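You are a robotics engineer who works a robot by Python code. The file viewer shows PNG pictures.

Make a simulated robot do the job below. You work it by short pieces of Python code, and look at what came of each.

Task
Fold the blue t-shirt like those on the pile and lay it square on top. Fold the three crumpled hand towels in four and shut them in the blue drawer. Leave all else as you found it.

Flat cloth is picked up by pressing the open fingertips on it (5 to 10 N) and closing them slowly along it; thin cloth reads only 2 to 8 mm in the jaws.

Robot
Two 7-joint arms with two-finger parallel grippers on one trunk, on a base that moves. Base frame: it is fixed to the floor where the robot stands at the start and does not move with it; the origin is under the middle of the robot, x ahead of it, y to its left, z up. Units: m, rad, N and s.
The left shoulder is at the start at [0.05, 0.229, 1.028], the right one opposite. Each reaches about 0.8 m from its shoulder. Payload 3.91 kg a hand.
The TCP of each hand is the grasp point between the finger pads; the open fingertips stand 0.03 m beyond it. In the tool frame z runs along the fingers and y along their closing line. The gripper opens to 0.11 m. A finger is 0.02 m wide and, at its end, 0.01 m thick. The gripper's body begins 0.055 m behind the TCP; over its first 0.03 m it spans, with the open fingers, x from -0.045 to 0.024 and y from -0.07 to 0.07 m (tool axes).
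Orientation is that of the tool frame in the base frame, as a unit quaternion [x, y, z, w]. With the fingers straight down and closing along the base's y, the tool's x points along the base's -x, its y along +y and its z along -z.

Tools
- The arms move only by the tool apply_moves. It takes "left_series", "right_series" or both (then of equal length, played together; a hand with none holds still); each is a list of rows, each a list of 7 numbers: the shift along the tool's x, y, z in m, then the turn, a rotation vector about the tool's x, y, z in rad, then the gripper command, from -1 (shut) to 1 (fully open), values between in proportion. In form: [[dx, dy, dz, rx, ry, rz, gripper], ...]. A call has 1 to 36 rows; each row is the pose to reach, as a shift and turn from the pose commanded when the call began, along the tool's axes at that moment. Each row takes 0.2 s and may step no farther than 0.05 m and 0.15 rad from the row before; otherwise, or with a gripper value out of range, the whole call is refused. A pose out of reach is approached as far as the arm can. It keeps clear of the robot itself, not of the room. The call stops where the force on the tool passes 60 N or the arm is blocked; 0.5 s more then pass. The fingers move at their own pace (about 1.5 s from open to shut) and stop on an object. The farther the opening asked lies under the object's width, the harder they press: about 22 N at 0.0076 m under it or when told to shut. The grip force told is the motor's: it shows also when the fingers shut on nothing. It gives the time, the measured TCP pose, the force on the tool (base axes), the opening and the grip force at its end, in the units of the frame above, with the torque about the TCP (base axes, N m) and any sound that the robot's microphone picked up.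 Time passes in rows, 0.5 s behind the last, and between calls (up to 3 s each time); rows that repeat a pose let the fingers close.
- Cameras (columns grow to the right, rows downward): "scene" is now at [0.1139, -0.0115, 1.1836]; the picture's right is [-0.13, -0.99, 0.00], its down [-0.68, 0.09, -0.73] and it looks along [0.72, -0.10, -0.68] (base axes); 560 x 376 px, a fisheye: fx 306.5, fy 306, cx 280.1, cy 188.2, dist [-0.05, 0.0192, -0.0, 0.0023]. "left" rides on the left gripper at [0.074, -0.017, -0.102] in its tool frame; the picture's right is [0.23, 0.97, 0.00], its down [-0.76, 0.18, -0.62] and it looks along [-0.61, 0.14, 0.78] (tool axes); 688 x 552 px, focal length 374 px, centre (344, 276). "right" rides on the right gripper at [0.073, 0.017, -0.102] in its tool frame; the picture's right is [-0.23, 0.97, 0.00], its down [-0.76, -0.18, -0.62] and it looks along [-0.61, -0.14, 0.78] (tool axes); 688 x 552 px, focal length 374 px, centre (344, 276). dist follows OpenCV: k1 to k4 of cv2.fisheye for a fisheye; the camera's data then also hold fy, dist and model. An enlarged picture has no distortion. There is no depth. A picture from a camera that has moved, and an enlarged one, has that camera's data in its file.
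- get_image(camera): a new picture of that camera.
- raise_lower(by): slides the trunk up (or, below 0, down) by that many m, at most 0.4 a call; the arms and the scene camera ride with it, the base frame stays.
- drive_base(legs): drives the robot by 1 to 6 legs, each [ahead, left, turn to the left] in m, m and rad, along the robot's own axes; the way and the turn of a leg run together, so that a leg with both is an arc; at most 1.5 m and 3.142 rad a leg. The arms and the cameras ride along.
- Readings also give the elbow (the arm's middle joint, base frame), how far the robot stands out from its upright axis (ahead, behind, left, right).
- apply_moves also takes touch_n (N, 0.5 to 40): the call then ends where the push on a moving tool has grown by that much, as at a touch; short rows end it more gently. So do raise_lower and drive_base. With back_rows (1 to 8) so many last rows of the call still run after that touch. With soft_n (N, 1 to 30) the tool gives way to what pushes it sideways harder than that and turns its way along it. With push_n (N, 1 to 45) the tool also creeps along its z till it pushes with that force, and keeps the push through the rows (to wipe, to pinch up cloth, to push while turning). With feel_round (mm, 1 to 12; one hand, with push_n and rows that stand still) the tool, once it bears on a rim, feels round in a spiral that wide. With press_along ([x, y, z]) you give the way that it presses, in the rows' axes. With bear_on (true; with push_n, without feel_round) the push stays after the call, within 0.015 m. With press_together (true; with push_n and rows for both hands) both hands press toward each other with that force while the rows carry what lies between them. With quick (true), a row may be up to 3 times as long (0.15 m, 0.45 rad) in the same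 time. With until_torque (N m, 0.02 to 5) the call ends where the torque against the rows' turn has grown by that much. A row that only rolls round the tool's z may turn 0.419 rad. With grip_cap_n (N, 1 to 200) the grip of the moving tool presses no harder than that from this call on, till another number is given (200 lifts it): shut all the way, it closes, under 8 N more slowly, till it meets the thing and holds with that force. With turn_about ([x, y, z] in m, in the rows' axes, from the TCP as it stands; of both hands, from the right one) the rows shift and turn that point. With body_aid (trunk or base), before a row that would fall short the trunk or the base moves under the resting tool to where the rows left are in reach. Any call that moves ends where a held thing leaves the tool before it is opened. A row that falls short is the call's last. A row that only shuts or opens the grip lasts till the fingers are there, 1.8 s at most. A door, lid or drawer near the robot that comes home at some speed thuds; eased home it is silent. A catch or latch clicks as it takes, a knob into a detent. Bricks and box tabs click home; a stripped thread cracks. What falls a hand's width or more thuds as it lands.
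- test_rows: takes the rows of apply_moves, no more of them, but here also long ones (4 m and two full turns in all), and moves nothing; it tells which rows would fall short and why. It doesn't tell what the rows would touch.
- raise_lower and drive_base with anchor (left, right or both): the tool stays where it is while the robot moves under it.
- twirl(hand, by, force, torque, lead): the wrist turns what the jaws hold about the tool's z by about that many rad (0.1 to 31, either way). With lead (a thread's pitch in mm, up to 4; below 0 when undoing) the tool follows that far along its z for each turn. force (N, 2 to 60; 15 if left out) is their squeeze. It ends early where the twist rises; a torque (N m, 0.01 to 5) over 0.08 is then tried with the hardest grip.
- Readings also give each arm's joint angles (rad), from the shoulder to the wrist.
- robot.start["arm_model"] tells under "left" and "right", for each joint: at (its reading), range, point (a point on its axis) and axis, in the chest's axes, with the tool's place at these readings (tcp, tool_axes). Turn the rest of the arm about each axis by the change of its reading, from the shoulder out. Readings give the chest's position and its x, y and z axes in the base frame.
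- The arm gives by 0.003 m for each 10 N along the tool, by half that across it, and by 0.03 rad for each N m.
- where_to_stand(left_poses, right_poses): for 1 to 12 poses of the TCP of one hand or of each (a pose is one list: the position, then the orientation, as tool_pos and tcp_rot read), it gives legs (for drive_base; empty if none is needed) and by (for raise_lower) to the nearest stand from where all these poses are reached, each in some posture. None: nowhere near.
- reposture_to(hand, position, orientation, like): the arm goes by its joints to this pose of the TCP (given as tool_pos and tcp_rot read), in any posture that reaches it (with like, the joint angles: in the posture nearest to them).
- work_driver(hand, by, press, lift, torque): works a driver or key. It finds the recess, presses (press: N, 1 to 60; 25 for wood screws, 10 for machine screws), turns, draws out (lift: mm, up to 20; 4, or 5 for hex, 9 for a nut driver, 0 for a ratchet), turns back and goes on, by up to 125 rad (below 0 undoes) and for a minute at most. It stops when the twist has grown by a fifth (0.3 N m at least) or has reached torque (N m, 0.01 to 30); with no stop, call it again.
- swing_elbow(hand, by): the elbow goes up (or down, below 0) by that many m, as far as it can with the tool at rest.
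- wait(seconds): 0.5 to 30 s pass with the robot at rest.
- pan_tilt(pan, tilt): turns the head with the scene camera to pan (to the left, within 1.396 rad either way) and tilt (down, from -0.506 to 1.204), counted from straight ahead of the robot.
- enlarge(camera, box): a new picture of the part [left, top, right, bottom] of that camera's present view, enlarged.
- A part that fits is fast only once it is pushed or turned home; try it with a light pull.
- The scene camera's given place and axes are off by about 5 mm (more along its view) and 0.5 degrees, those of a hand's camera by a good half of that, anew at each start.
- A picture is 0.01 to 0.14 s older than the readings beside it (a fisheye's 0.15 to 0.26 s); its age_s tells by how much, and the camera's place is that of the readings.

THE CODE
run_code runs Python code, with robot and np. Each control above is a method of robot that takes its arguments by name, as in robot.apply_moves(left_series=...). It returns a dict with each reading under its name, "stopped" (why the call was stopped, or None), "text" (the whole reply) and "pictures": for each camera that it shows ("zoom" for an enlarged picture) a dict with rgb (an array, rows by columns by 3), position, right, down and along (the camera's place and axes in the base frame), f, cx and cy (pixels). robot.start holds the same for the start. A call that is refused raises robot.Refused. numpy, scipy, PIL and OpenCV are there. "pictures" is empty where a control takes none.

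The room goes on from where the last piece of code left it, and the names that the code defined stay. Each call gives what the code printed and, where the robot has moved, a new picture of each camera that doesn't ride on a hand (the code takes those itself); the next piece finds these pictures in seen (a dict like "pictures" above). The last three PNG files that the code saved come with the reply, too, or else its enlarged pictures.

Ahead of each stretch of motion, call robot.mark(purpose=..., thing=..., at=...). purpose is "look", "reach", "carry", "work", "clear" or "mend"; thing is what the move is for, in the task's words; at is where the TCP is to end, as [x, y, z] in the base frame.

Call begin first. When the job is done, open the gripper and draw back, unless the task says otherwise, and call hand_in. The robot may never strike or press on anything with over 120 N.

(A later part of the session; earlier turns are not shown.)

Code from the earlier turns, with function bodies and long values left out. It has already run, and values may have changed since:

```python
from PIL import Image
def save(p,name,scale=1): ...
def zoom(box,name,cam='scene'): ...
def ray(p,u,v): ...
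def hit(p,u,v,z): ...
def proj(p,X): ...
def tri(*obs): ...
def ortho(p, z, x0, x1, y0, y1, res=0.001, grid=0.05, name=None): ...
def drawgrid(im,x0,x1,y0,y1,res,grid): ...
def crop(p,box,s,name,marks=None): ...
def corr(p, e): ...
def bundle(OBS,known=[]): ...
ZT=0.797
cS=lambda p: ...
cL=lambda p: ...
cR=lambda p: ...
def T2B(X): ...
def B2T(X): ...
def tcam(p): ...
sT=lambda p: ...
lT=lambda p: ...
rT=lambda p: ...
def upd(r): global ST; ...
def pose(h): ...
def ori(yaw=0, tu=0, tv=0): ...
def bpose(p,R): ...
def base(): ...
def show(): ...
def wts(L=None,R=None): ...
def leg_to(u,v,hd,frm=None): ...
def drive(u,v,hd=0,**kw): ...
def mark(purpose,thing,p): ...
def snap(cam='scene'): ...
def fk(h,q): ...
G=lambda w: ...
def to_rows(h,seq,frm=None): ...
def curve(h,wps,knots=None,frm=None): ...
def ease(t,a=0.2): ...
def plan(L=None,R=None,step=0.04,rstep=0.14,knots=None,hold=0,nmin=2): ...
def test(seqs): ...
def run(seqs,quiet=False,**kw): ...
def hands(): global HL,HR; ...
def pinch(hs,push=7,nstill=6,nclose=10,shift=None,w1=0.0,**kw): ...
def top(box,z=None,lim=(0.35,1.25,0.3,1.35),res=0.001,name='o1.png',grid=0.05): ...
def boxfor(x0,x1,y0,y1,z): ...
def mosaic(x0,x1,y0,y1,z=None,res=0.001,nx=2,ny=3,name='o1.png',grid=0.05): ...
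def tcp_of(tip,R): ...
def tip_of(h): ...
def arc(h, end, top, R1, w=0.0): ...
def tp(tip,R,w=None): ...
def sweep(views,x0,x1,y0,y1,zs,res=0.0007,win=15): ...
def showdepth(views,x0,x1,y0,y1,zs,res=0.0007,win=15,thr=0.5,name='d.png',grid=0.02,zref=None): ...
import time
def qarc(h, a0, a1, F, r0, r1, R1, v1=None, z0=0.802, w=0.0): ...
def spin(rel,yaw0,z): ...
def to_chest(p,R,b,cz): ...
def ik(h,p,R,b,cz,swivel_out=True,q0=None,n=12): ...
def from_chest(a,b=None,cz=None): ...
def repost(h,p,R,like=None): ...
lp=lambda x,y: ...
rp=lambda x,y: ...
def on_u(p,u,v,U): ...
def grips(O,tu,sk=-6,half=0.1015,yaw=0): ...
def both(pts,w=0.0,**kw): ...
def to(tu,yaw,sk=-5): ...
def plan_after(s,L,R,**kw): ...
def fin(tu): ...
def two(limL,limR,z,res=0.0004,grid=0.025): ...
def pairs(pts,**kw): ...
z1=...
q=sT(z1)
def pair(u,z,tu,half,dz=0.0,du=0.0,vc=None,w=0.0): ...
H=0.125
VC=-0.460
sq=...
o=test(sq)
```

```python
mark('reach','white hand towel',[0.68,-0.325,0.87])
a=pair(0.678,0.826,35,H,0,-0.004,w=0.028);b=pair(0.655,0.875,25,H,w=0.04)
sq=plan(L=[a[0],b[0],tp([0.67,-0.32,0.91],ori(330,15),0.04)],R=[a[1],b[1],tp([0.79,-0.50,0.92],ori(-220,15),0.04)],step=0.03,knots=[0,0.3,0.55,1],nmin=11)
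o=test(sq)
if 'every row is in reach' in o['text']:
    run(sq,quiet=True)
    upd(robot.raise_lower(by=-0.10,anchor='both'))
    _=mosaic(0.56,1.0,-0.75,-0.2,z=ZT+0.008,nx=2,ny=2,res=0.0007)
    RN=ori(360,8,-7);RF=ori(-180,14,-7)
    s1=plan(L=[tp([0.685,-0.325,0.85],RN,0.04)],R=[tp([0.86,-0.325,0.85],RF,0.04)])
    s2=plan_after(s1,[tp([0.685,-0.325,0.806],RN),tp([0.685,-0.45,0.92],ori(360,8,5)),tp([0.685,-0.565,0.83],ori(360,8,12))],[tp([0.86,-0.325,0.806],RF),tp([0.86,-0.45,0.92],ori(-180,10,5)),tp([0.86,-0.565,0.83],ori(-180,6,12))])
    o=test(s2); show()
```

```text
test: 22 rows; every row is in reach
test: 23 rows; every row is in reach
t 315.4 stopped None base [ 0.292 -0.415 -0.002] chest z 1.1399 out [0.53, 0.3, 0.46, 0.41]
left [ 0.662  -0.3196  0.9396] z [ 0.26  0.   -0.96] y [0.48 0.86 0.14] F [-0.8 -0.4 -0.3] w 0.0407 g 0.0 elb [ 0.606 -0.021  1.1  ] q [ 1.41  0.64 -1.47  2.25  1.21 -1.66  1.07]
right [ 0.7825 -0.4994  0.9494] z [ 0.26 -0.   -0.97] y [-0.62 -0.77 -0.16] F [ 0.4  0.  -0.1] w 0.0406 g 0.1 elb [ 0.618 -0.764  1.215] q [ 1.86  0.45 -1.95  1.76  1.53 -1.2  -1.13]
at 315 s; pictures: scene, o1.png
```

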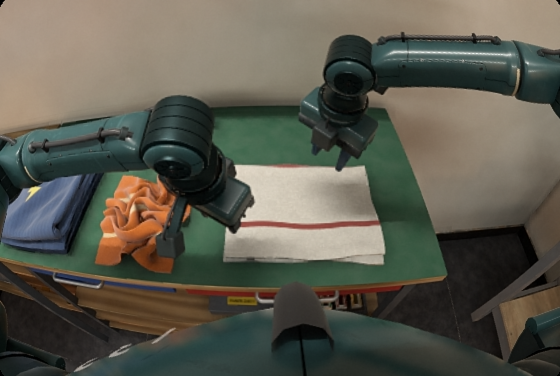

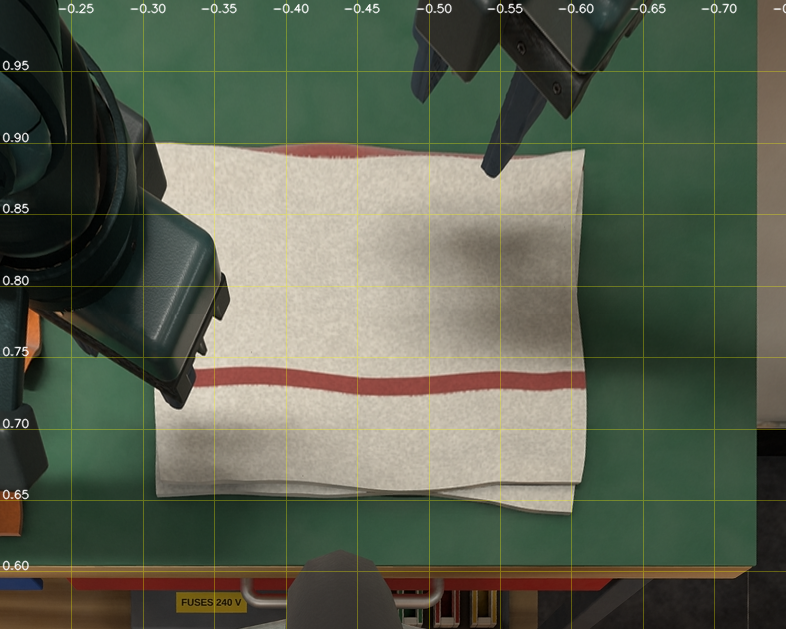

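```python
RN=ori(360,6,-7);RF=ori(-180,12,-7)
sq=plan(L=[tp([0.688,-0.322,0.85],RN,0.04),tp([0.688,-0.323,0.809],RN,0.04)],R=[tp([0.858,-0.325,0.85],RF,0.04),tp([0.86,-0.322,0.809],RF,0.04)],step=0.03,knots=[0,0.72,1])
o=test(sq)
if 'every row is in reach' in o['text']:
    run(sq,quiet=True); hands(); H0=(HL,HR)
    pinch(['left','right'],push=8,nstill=5,nclose=8,shift={'left':[0,-0.012,0.001],'right':[0,-0.012,0.001]})
    hands()
    Image.fromarray(np.hstack([H0[0]['rgb'],H0[1]['rgb']])).save('h0.png')
```

```text
test: 17 rows; every row is in reach
t 322.4 stopped None base [ 0.292 -0.415 -0.002] chest z 1.1401 out [0.64, 0.3, 0.46, 0.3]
left [ 0.6861 -0.3319  0.8321] z [ 0.11 -0.12 -0.99] y [ 0.01  0.99 -0.12] F [-1.9  4.3  8.7] w 0.0109 g 21.7 elb [ 0.586 -0.02   1.033] q [ 1.14  0.64 -1.49  2.    1.11 -1.41  1.37]
right [ 0.8559 -0.3304  0.8353] z [ 0.21 -0.12 -0.97] y [-0.01 -0.99  0.12] F [2.1 2.3 9.2] w 0.005 g 21.8 elb [ 0.626 -0.526  1.098] q [ 1.45 -0.34 -1.94  0.6   1.52 -1.27 -2.14]
  > left joints allow a turn about the tool's z of: [4.538, -2.094]
  > right joints allow a turn about the tool's z of: [5.061, -0.873]
at 322 s; pictures: scene, hands.png, h0.png
```

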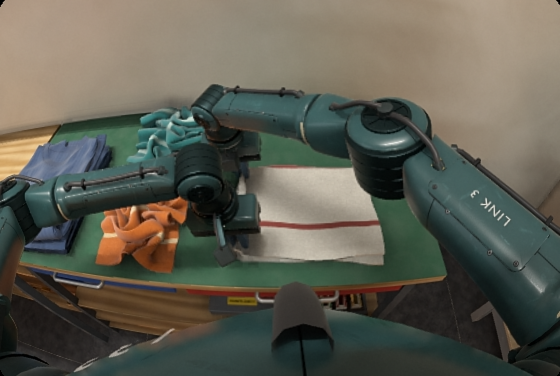

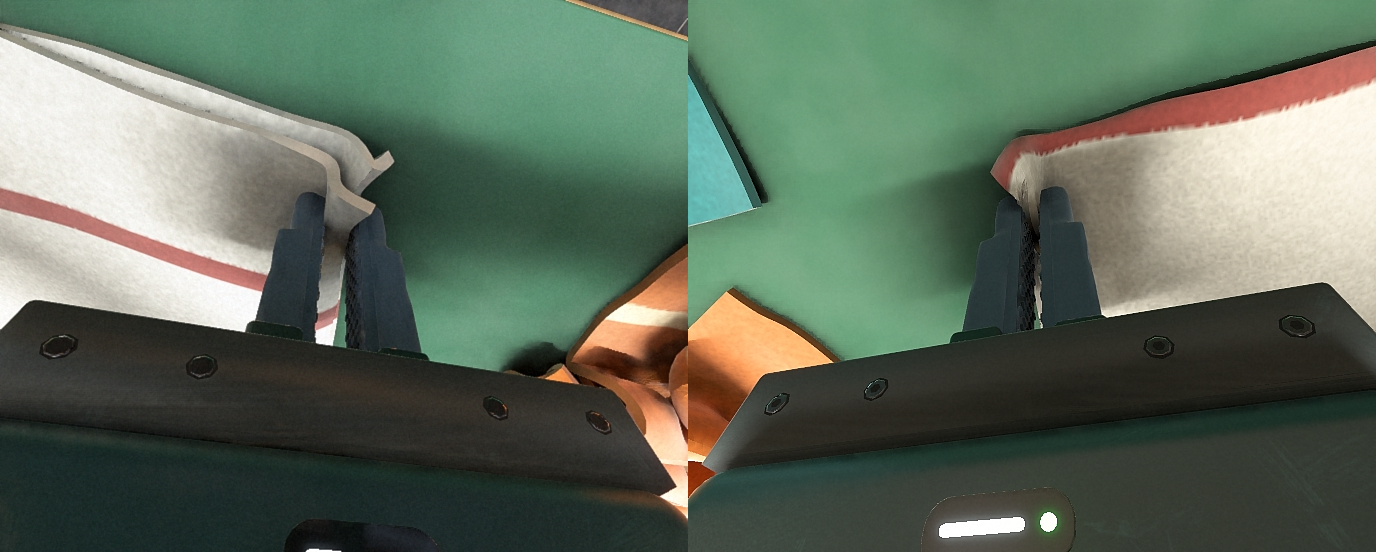

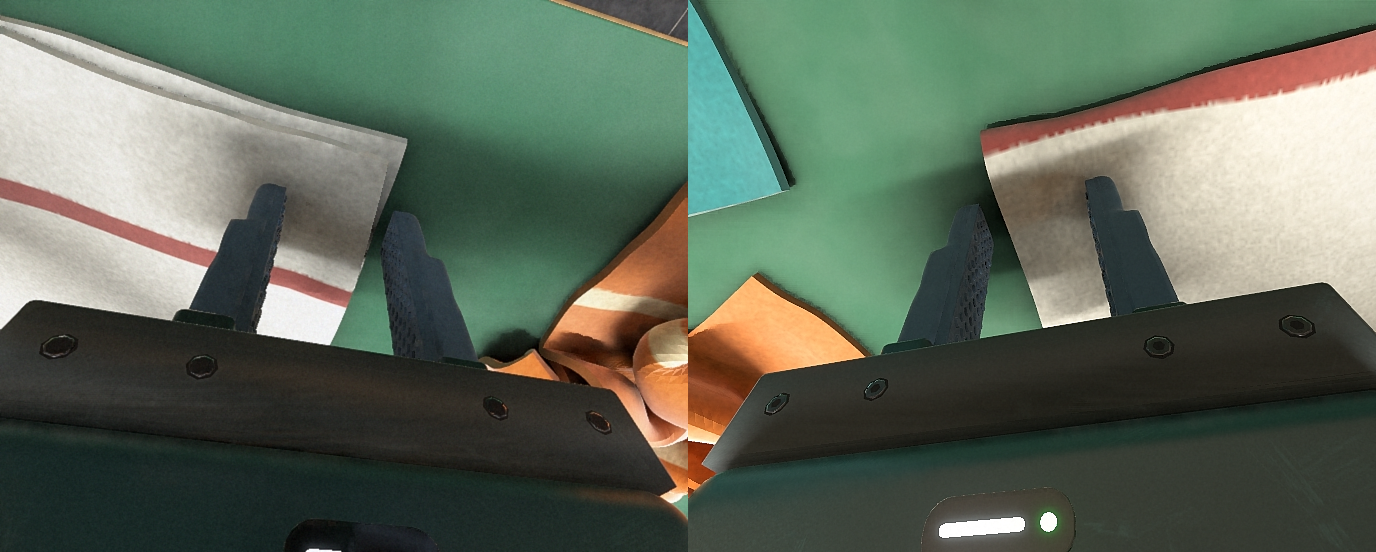

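```python
mark('work','white hand towel',[0.688,-0.575,0.85])
for tv in(22,15,8):
    sq=plan(L=arc('left',[0.688,-0.562,0.828],0.915,ori(360,6,tv)),R=arc('right',[0.862,-0.562,0.828],0.915,ori(-180,6,tv)),step=0.026)
    o=test(sq)
    if 'every row is in reach' in o['text']:
        run(sq); hands(); _=mosaic(0.56,1.0,-0.75,-0.2,z=ZT+0.015,nx=2,ny=2,res=0.0007); break
```

```text
test: 19 rows; left hand would fall short: row 16, 17, 18, 19 (row 16: joint 2 at its end (1 is at the shoulder); short by 0.008 m and 0.017 rad; no clear posture reaches the last pose from here; it does with the base 0.141 m ahead and -0.141 to the left; with body_aid the robot looks for a place from which the rows are in reach)
test: 18 rows; every row is in reach
t 326.4 stopped None base [ 0.292 -0.415 -0.002] chest z 1.1404 out [0.66, 0.3, 0.3, 0.45]
left [ 0.6865 -0.5715  0.8557] z [ 0.1   0.26 -0.96] y [-0.02  0.97  0.25] F [ 2.6 -0.   0.1] w 0.0111 g 22.4 elb [ 0.616 -0.326  1.076] q [ 1.35 -0.39 -1.67  1.04  1.26 -1.7   1.47]
right [ 0.8579 -0.5714  0.8534] z [ 0.1   0.26 -0.96] y [ 0.02 -0.97 -0.26] F [-3.1 -0.6  3. ] w 0.0049 g 22.2 elb [ 0.609 -0.799  1.109] q [ 1.47  0.57 -1.74  1.3   1.69 -1.08 -2.47]
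  > left joints allow a turn about the tool's z of: [4.363, -1.571]
  > right joints allow a turn about the tool's z of: [5.76, -0.524]
at 326 s; pictures: scene, hands.png, o1.png
```

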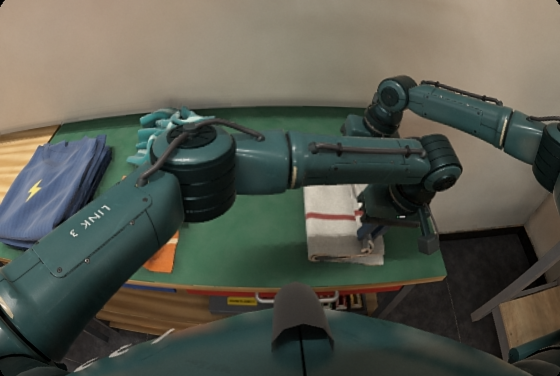

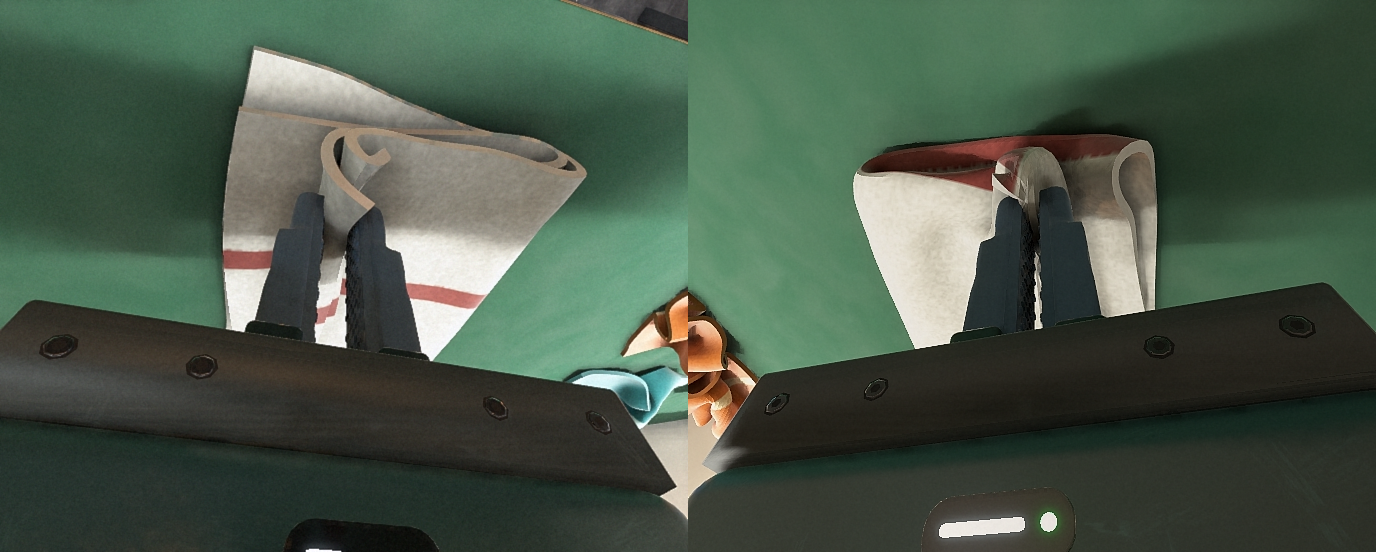

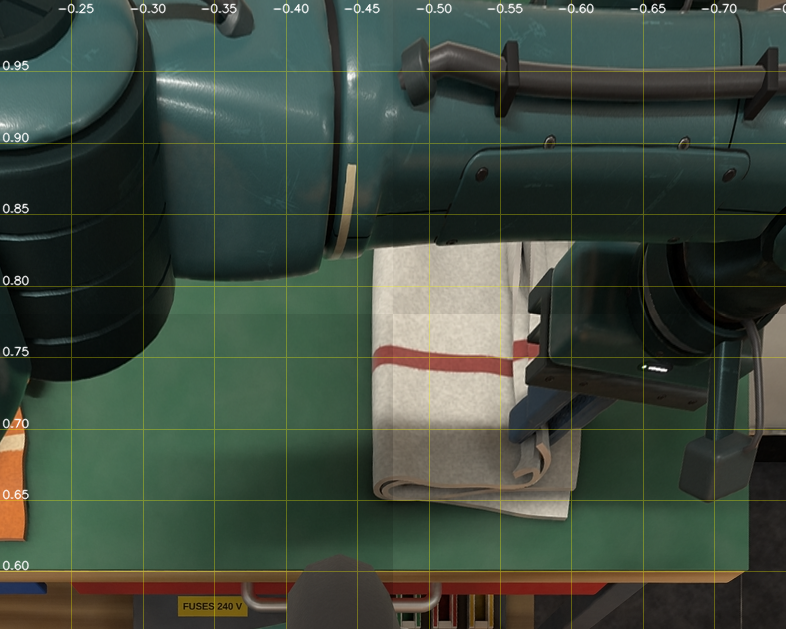

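```python
mark('clear','white hand towel',[0.68,-0.5,0.94])
sq=plan(L=[tp([0.688,-0.572,0.832],ori(360,6,8),0.035),tp([0.688,-0.592,0.848],ori(360,6,-3),0.04),tp([0.675,-0.55,0.915],ori(345,6,-6),0.04)],
        R=[tp([0.861,-0.572,0.832],ori(-180,6,8),0.035),tp([0.861,-0.592,0.848],ori(-180,6,-3),0.04),tp([0.86,-0.59,0.915],ori(-195,6,-3),0.04)],step=0.02,knots=[0,0.35,0.6,1],nmin=10)
o=test(sq)
if 'every row is in reach' in o['text']:
    run(sq); hands()
```

```text
test: 15 rows; every row is in reach
t 329.7 stopped None base [ 0.292 -0.415 -0.002] chest z 1.1405 out [0.65, 0.3, 0.3, 0.43]
left [ 0.6717 -0.5455  0.9433] z [ 0.1  -0.11 -0.99] y [ 0.26  0.96 -0.08] F [-0.5 -0.1 -0.4] w 0.0388 g 0.1 elb [ 0.651 -0.226  1.101] q [ 1.43 -0.05 -1.47  1.58  1.33 -1.58  1.37]
right [ 0.8578 -0.5872  0.9433] z [ 0.1  -0.05 -0.99] y [-0.27 -0.96  0.03] F [ 0.5 -0.4 -0.1] w 0.0391 g 0.0 elb [ 0.619 -0.779  1.174] q [ 1.71  0.5  -1.82  1.35  1.61 -1.39 -2.04]
  > left joints allow a turn about the tool's z of: [4.363, -1.745]
  > right joints allow a turn about the tool's z of: [5.061, -0.873]
at 330 s; pictures: scene, hands.png
```

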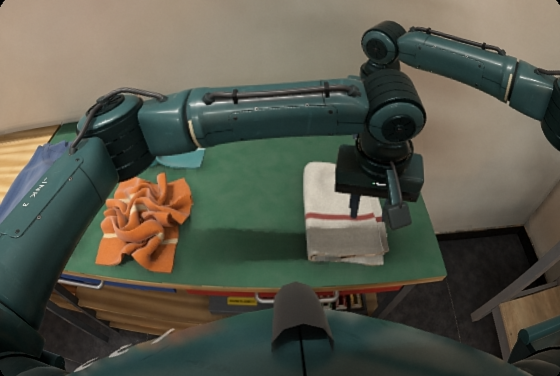

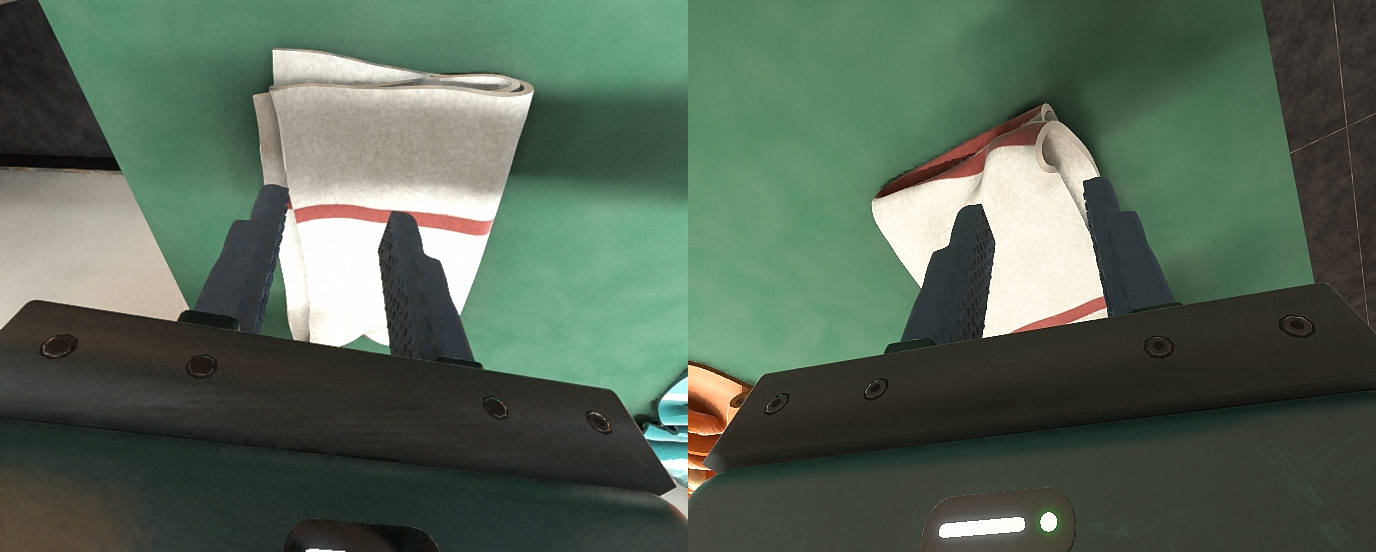

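```python
show()
import inspect
s=snap('scene')
```

```text
t 329.7 stopped None base [ 0.292 -0.415 -0.002] chest z 1.1405 out [0.65, 0.3, 0.3, 0.43]
left [ 0.6717 -0.5455  0.9433] z [ 0.1  -0.11 -0.99] y [ 0.26  0.96 -0.08] F [-0.5 -0.1 -0.4] w 0.0388 g 0.1 elb [ 0.651 -0.226  1.101] q [ 1.43 -0.05 -1.47  1.58  1.33 -1.58  1.37]
right [ 0.8578 -0.5872  0.9433] z [ 0.1  -0.05 -0.99] y [-0.27 -0.96  0.03] F [ 0.5 -0.4 -0.1] w 0.0391 g 0.0 elb [ 0.619 -0.779  1.174] q [ 1.71  0.5  -1.82  1.35  1.61 -1.39 -2.04]
  > left joints allow a turn about the tool's z of: [4.363, -1.745]
  > right joints allow a turn about the tool's z of: [5.061, -0.873]
at 330 s; pictures: none, as the robot has not moved
```

```python
s=snap('scene'); Image.fromarray(s['rgb']).resize((1120,752),Image.BICUBIC).save('sc.png')
m=mosaic(0.58,1.17,-0.75,0.1,z=0.802,res=0.001,nx=2,ny=3)
hands()
print(time.time() if 'time' in globals() else '')
```

```text
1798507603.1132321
at 330 s; pictures: sc.png, o1.png, hands.png
```

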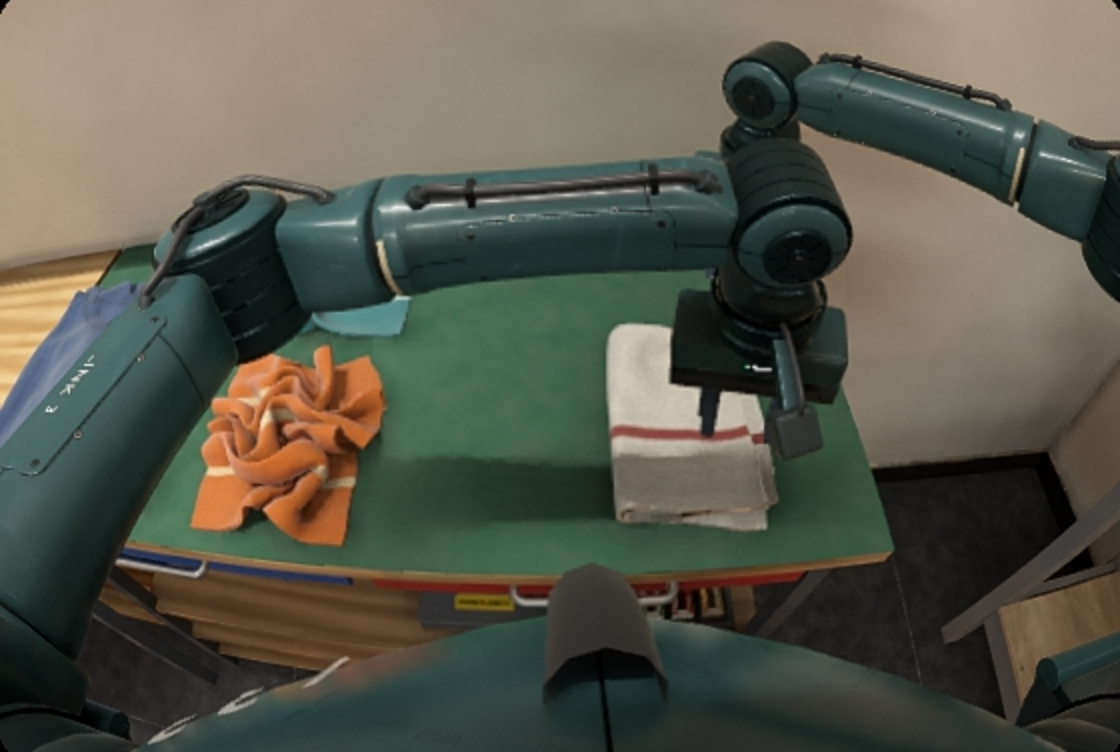

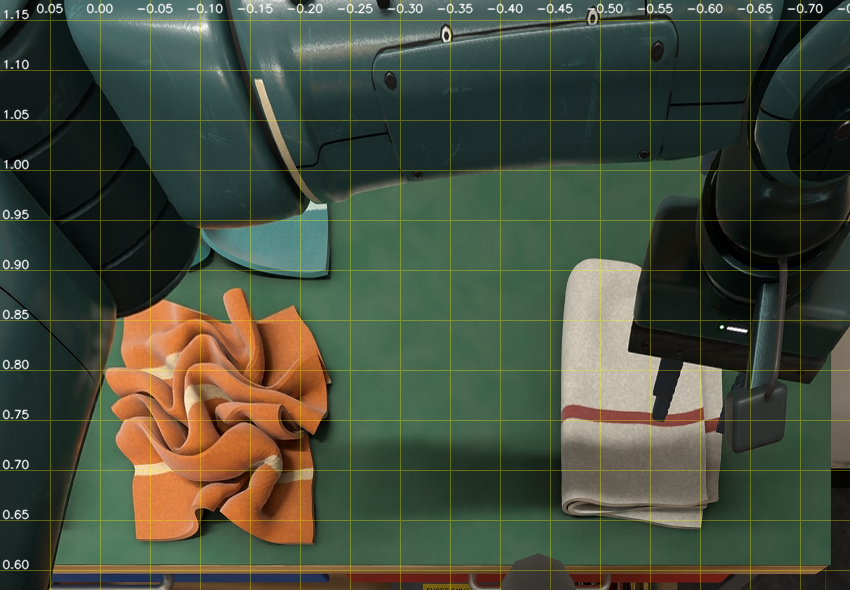

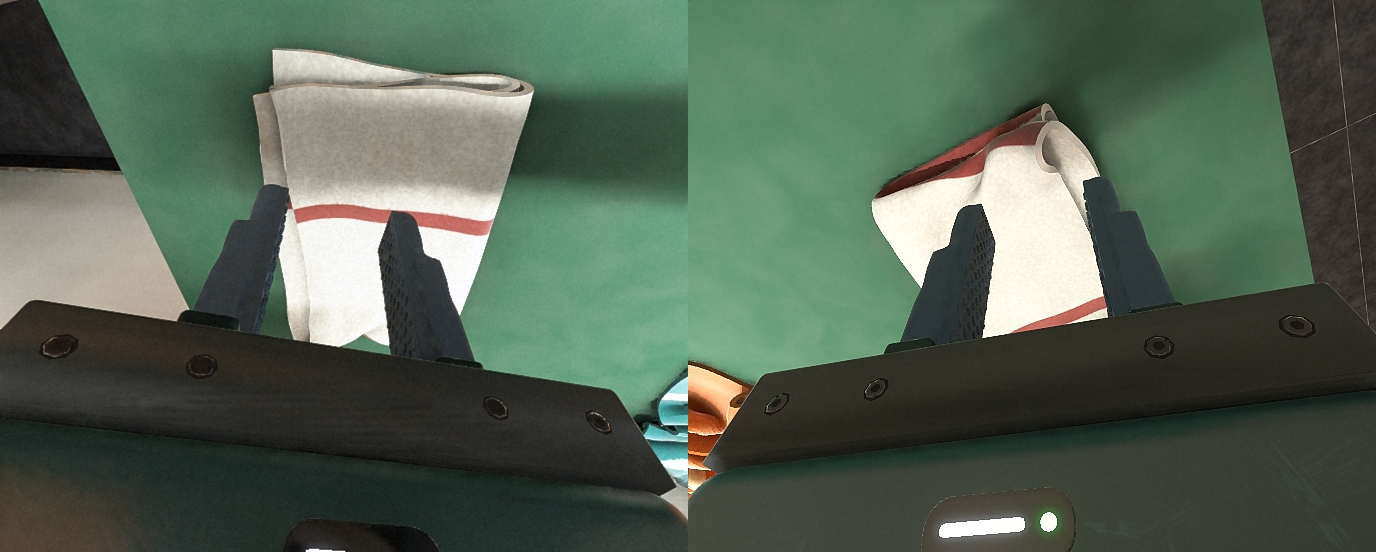

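```python
z=zoom([170,80,450,350],'z1.png',cam='right')
z2=zoom([80,150,210,290],'z2.png',cam='scene')
```

```text
z1.png (552, 688, 3) {'position': array([ 0.7286, -0.8267,  1.0536]), 'right': array([-6.828e-01, -7.306e-01,  3.000e-04]), 'down': array([-0.6208,  0.5803,  0.5271]), 'along': array([-0.3852,  0.3597, -0.8498]), 'f': 765.7, 'cx': 413.5, 'cy': 400.7, 'age_s': 0.086}
z2.png (560, 560, 3) {'position': array([ 0.286 , -0.5043,  1.2882]), 'right': array([-2.609e-01, -9.654e-01,  2.000e-04]), 'down': array([-0.7248,  0.1958, -0.6605]), 'along': array([ 0.6376, -0.1725, -0.7508]), 'f': 943.1, 'cx': 781.0, 'cy': 151.9, 'age_s': 0.201}
at 330 s; pictures: z1.png, z2.png
```

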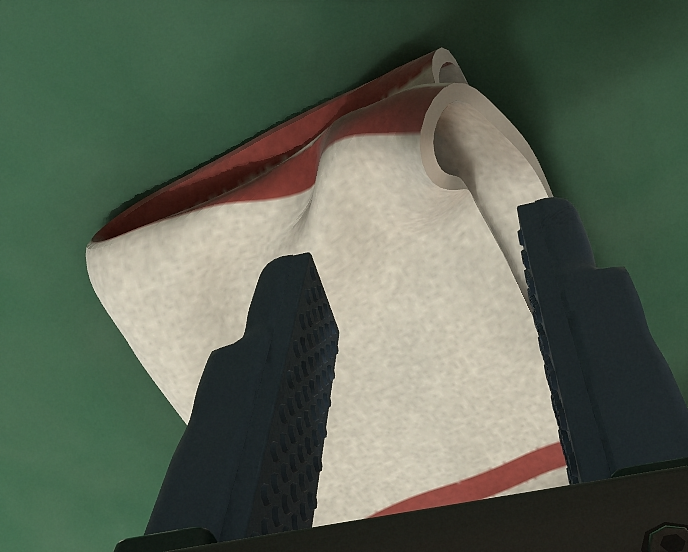

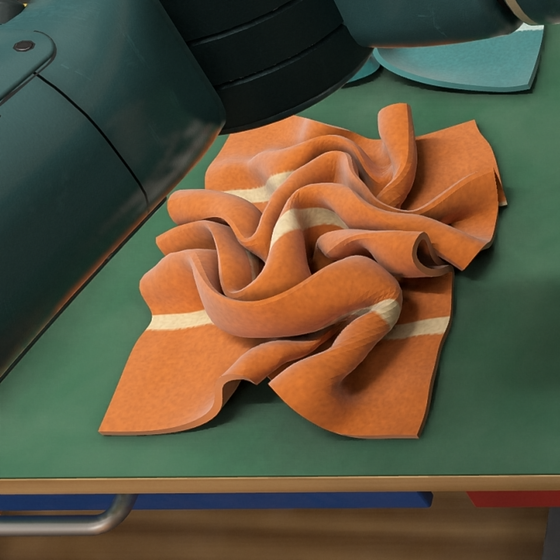

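```python
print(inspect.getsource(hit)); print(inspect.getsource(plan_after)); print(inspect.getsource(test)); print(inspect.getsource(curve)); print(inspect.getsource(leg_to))
zz=sT(z2)
for px in [(99,433),(421,436),(150,325),(450,322),(200,425),(340,432)]:
    print(px,hit(zz,px,0.801).round(4))
```

```text
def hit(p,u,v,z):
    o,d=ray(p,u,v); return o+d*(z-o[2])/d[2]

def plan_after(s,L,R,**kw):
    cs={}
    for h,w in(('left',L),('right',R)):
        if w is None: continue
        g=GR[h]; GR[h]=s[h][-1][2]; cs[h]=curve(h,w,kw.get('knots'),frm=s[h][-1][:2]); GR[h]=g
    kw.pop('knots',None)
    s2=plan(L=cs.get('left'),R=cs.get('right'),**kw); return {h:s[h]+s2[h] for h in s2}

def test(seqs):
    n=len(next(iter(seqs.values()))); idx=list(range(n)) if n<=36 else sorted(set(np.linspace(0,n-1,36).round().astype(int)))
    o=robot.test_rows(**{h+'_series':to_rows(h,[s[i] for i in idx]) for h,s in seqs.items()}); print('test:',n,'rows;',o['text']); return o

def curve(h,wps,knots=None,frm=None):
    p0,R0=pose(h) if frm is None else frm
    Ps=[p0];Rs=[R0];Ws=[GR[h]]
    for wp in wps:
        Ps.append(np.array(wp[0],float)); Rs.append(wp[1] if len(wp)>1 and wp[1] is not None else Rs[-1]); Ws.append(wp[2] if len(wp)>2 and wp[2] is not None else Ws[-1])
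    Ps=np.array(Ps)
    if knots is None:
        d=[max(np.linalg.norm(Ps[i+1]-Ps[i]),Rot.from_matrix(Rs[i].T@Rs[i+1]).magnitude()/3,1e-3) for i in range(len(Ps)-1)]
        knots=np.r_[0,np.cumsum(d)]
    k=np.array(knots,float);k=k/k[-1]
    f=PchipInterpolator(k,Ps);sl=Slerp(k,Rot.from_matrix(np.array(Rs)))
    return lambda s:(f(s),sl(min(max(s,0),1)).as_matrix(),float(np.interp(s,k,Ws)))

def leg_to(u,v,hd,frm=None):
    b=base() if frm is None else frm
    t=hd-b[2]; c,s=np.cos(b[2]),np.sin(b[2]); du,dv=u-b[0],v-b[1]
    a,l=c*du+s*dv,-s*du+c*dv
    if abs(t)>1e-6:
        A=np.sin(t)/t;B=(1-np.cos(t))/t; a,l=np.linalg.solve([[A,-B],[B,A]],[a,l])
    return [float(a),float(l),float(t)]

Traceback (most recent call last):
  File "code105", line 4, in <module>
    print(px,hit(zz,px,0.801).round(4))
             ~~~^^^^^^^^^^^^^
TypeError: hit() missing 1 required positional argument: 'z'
at 330 s; pictures: none, as the robot has not moved
```

```python
for px in [(99,433),(421,436),(150,325),(450,322),(200,425),(340,432)]:
    print(px,hit(zz,*px,0.801).round(4))
```

```text
(99, 433) [ 0.6306 -0.0366  0.801 ]
(421, 436) [ 0.6275 -0.2141  0.801 ]
(150, 325) [ 0.6987 -0.0348  0.801 ]
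(450, 322) [ 0.6991 -0.2137  0.801 ]
(200, 425) [ 0.6349 -0.0904  0.801 ]
(340, 432) [ 0.6301 -0.169   0.801 ]
at 330 s; pictures: none, as the robot has not moved
```

```python
mark('reach','orange hand towel',[0.648,-0.055,0.895])
upd(robot.raise_lower(by=0.10))
drive(0.19,-0.19)
GL=np.array([0.649,-0.055]);GRr=np.array([0.646,-0.196])
s=plan(L=[tp([0.60,-0.16,0.97],ori(300,3.5),0.04),tp([*GL,0.865],ori(270,3.5),0.04)],R=[tp([0.70,-0.28,0.97],ori(-240,3.5),0.04),tp([*GRr,0.865],ori(-270,3.5),0.04)])
o=test(s)
sc=snap('scene'); Image.fromarray(sc['rgb']).resize((1120,752),Image.BICUBIC).save('sc.png')
```

```text
t 334.2 stopped None base [ 0.192 -0.191 -0.008] chest z 1.2403 out [0.65, 0.3, 0.3, 0.43]
left [ 0.5702 -0.3211  1.0427] z [ 0.1  -0.11 -0.99] y [ 0.26  0.96 -0.08] F [-0.6 -0.2 -0.4] w 0.0388 g 0.0 elb [ 5.500e-01 -1.000e-03  1.204e+00] q [ 1.45 -0.05 -1.48  1.58  1.34 -1.57  1.37]
right [ 0.7562 -0.3632  1.0428] z [ 0.1  -0.05 -0.99] y [-0.26 -0.96  0.03] F [ 0.5 -0.1  0.2] w 0.0391 g 0.0 elb [ 0.518 -0.554  1.278] q [ 1.72  0.5  -1.85  1.35  1.63 -1.37 -2.04]
test: 13 rows; every row is in reach
at 334 s; pictures: scene, sc.png
```

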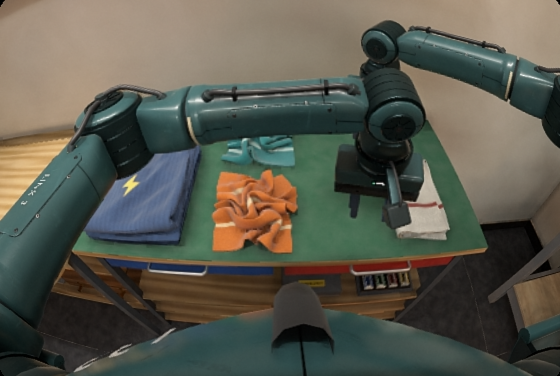

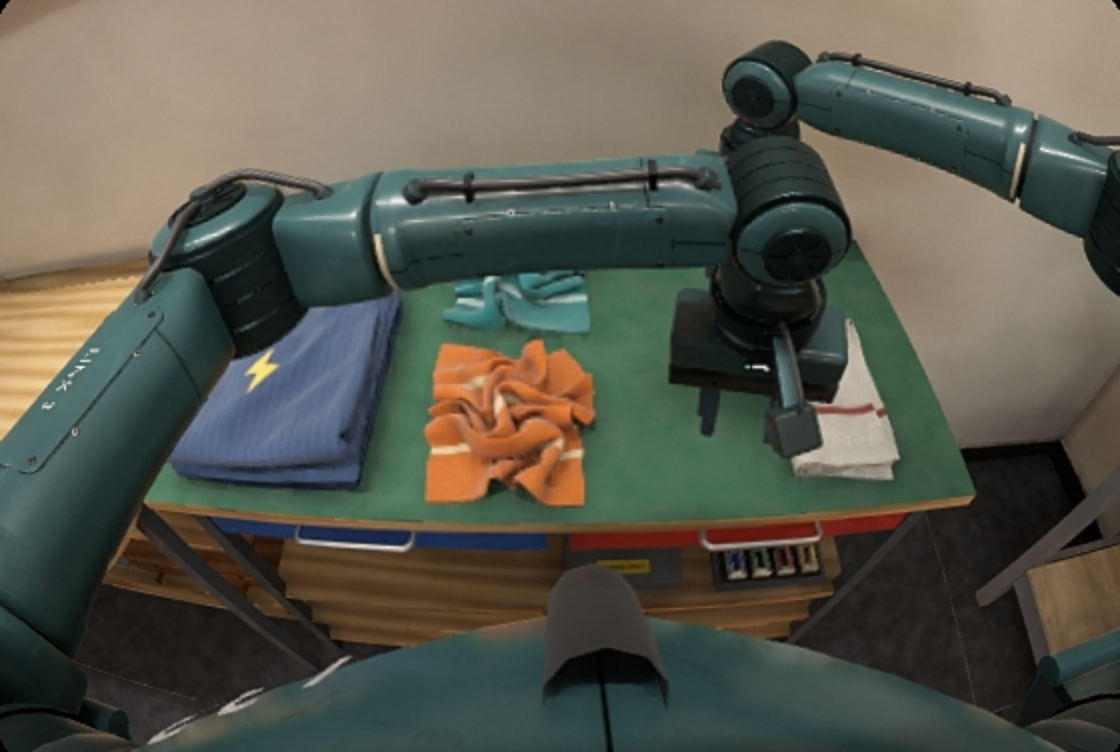

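```python
DZ1=sT(robot.enlarge(camera='scene',box=[95,235,285,300])['pictures']['zoom']); save(DZ1,'dz1.png')
m=mosaic(0.58,0.92,-0.28,0.08,z=0.801,res=0.0005,nx=1,ny=1,name='o2.png',grid=0.025)
r=run(s)
hands(); two((0.58,0.74,-0.13,0.02),(0.58,0.74,-0.27,-0.12),0.801)
```

```text
t 337.5 stopped None base [ 0.192 -0.19  -0.008] chest z 1.2402 out [0.51, 0.3, 0.46, 0.33]
left [ 0.647  -0.0539  0.895 ] z [ 0.06  0.   -1.  ] y [1.   0.   0.06] F [-0.6 -0.2 -0.3] w 0.0388 g 0.0 elb [0.501 0.201 1.17 ] q [ 1.31  0.62 -1.73  1.71  1.26 -1.28 -0.4 ]
right [ 0.6443 -0.1953  0.8945] z [ 0.06  0.   -1.  ] y [-1.   -0.   -0.06] F [ 0.  -0.4 -0.1] w 0.0391 g 0.1 elb [ 0.546 -0.458  1.202] q [ 1.47  0.18 -1.95  1.48  1.44 -1.16 -0.22]
  > left joints allow a turn about the tool's z of: [2.618, -3.491]
  > right joints allow a turn about the tool's z of: [3.316, -2.793]
at 338 s; pictures: scene, o2.png, hands.png, o1.png
```

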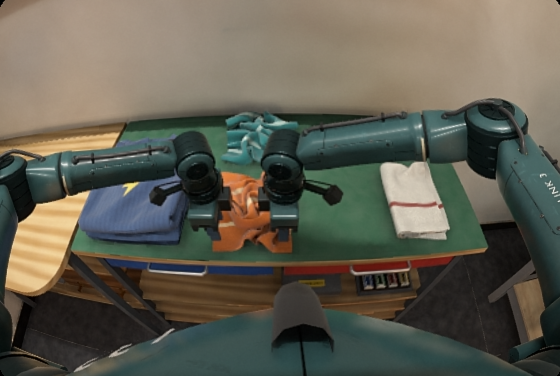

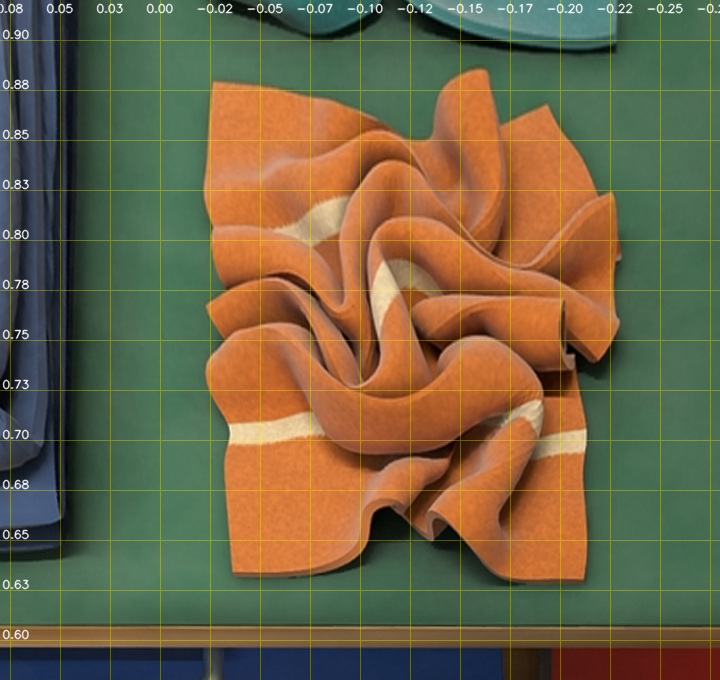

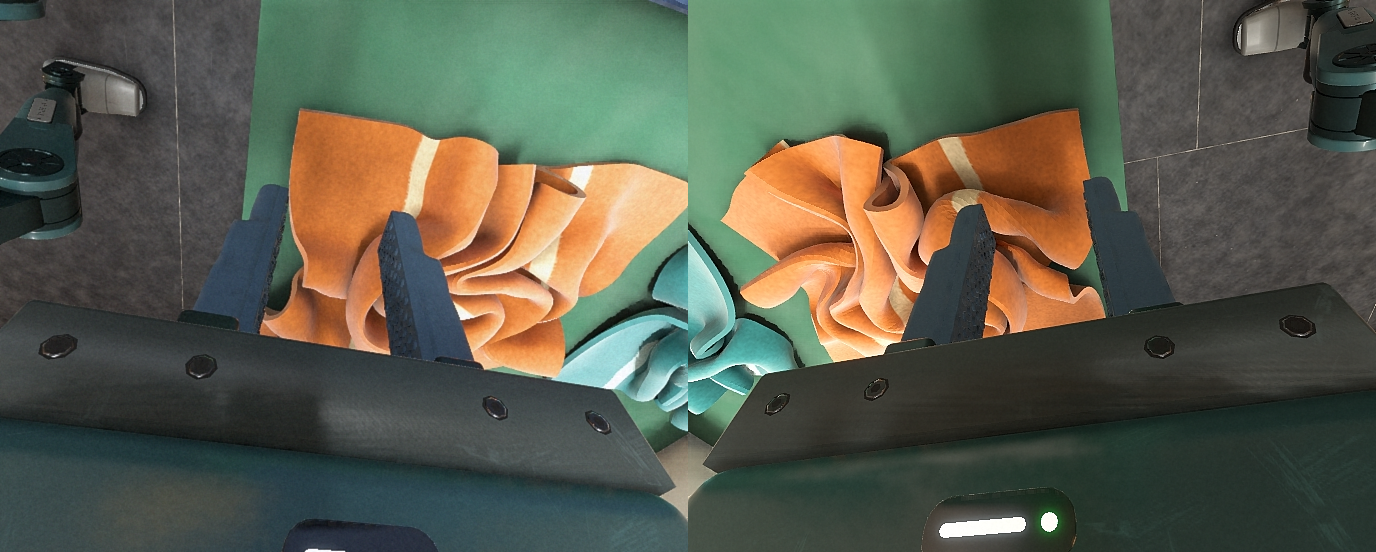

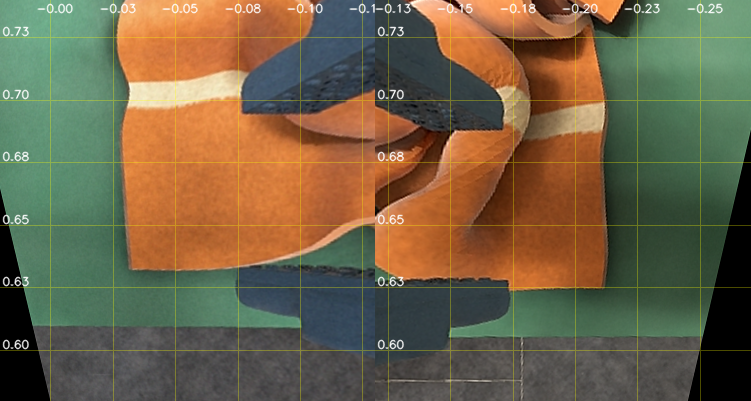

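```python
GL=np.array([0.650,-0.0495]);GRr=np.array([0.6425,-0.195])
mark('reach','orange hand towel',[*GL,0.831])
r=run(plan(L=[tp([*GL,0.806],ori(270,3.5),0.04)],R=[tp([*GRr,0.806],ori(-270,3.5),0.04)],step=0.025),quiet=True)
r=pinch(['left','right'],push=7,nstill=4,nclose=8,shift={'left':[0.014,0,0.001],'right':[0.014,0,0.001]})
hands()
```

```text
t 341.5 stopped None base [ 0.192 -0.19  -0.008] chest z 1.2405 out [0.52, 0.3, 0.44, 0.32]
left [ 0.6598 -0.0508  0.8317] z [ 0.06 -0.   -1.  ] y [ 1.   -0.01  0.06] F [-6.3  0.1  6.5] w 0.0087 g 12.2 elb [0.5   0.183 1.138] q [ 1.2   0.55 -1.76  1.52  1.2  -1.16 -0.49]
right [ 0.6523 -0.1949  0.8307] z [ 0.06  0.   -1.  ] y [-1.   -0.   -0.06] F [-4.7 -0.7  6.5] w 0.0063 g 4.9 elb [ 0.541 -0.438  1.163] q [ 1.35  0.11 -2.    1.29  1.4  -1.06 -0.3 ]
  > left joints allow a turn about the tool's z of: [2.618, -3.665]
  > right joints allow a turn about the tool's z of: [3.316, -2.618]
at 342 s; pictures: scene, hands.png
```

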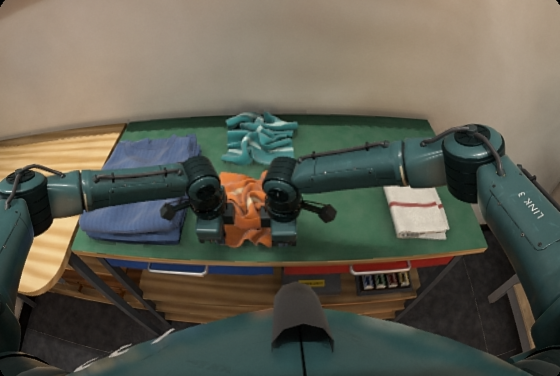

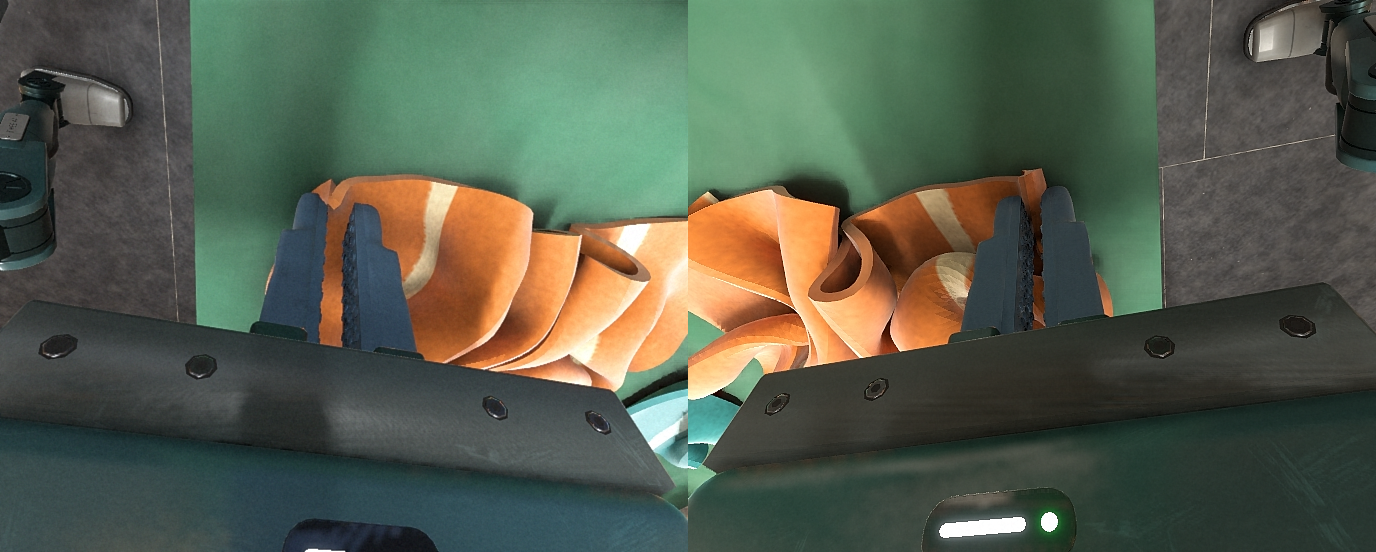

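```python
mark('work','orange hand towel',[0.65,-0.045,1.17])
tl,tr=tip_of('left'),tip_of('right')
VC=-0.155
a=pair(0.655,0.90,3.5,0.078,vc=-0.125); b=pair(0.65,1.14,12,0.112)
s=plan(L=[a[0],b[0]],R=[a[1],b[1]],step=0.035)
o=test(s)
if 'every row is in reach' in o['text']:
    r=run(s); hands()
    sc=snap('scene'); Image.fromarray(sc['rgb']).resize((1120,752),Image.BICUBIC).save('sc.png')
```

```text
test: 13 rows; every row is in reach
t 344.6 stopped None base [ 0.192 -0.19  -0.008] chest z 1.2395 out [0.5, 0.3, 0.48, 0.41]
left [ 0.6449 -0.0422  1.1667] z [ 0.21 -0.   -0.98] y [0.98 0.   0.21] F [-0.6 -0.2 -0.5] w 0.0046 g 3.2 elb [0.487 0.226 1.288] q [ 1.76  0.72 -1.43  1.9   1.6  -1.7  -0.38]
right [ 0.6446 -0.2663  1.1669] z [ 0.21 -0.01 -0.98] y [-0.98  0.01 -0.21] F [ 0.4  0.2 -0.4] w 0.0057 g 4.0 elb [ 0.501 -0.548  1.347] q [ 1.97  0.48 -1.68  1.8   1.72 -1.51 -0.27]
  > left joints allow a turn about the tool's z of: [2.618, -3.316]
  > right joints allow a turn about the tool's z of: [3.316, -2.618]
at 345 s; pictures: scene, hands.png, sc.png
```

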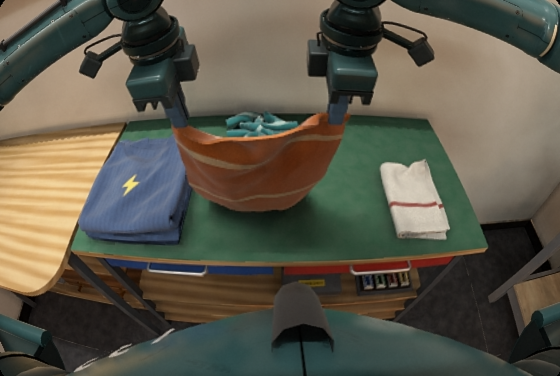

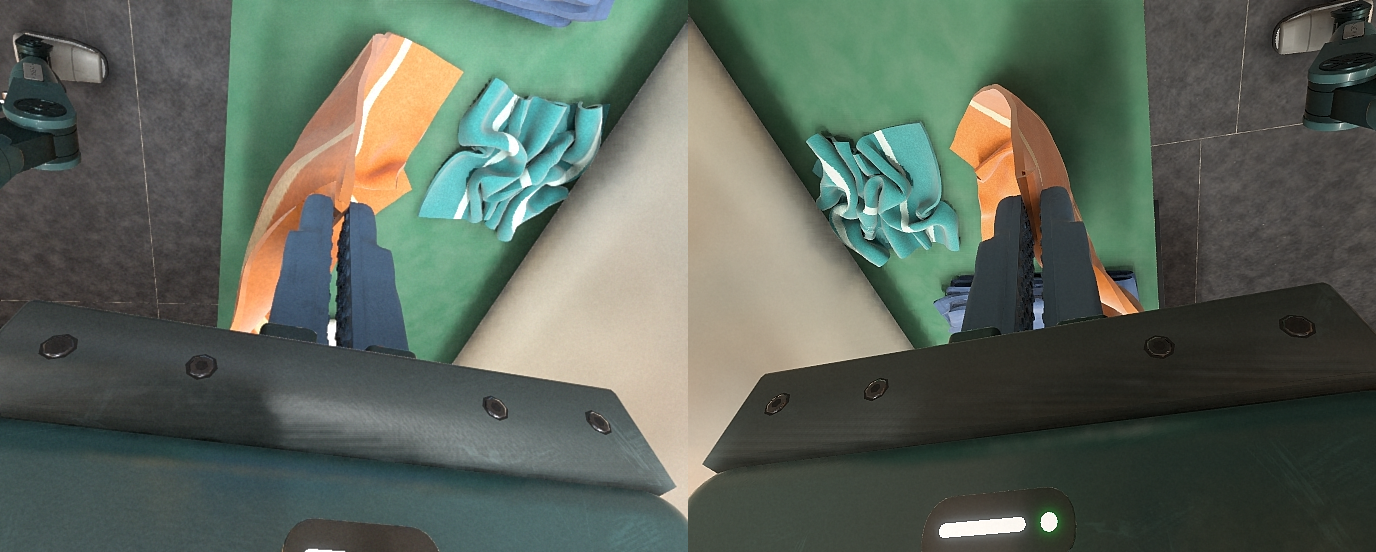

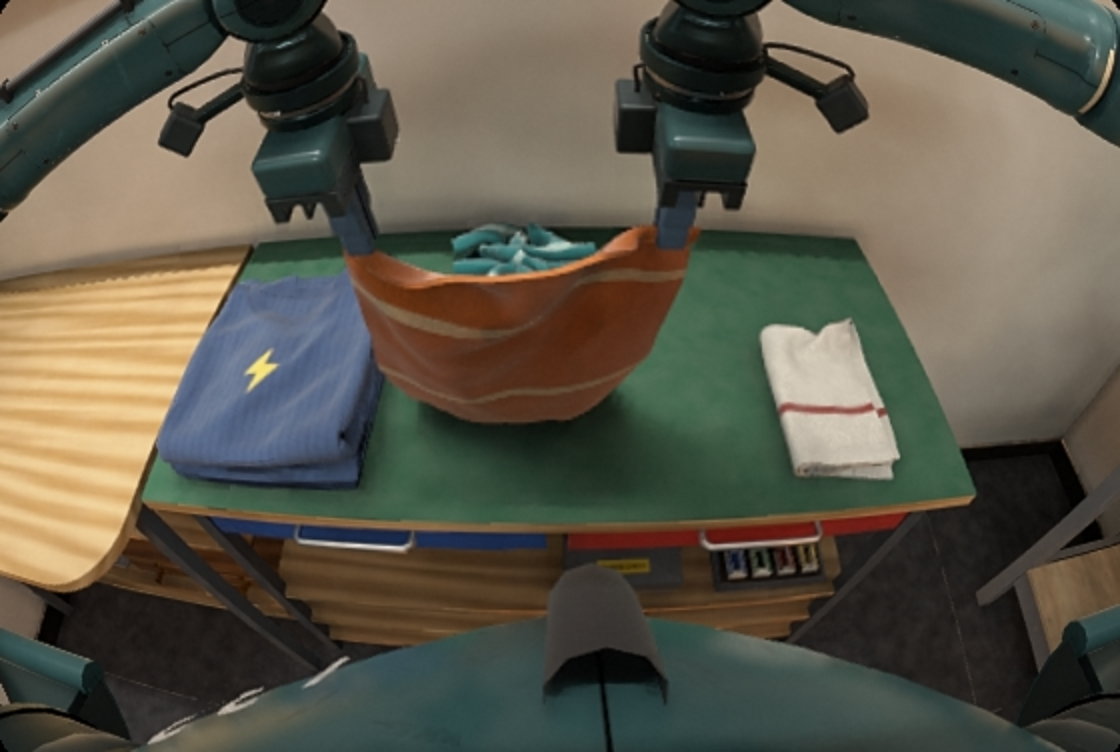

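```python
a=robot.enlarge(camera='left',box=[270,130,410,290])['pictures']['zoom'];b=robot.enlarge(camera='right',box=[270,120,410,280])['pictures']['zoom']
Image.fromarray(np.hstack([a['rgb'],b['rgb']])).save('z1.png')
a=robot.enlarge(camera='scene',box=[150,90,220,160])['pictures']['zoom'];b=robot.enlarge(camera='scene',box=[300,85,370,155])['pictures']['zoom']
Image.fromarray(np.hstack([a['rgb'],b['rgb']])).save('z2.png')
z=zoom([370,145,465,250],'z3.png')
```

```text
z3.png (560, 560, 3) {'position': array([ 0.2444, -0.2611,  1.3872]), 'right': array([-0.2609, -0.9654,  0.    ]), 'down': array([-0.7248,  0.1959, -0.6606]), 'along': array([ 0.6377, -0.1724, -0.7508]), 'f': 1353.6, 'cx': -410.8, 'cy': 229.9, 'age_s': 0.213}
at 346 s; pictures: z1.png, z2.png, z3.png
```

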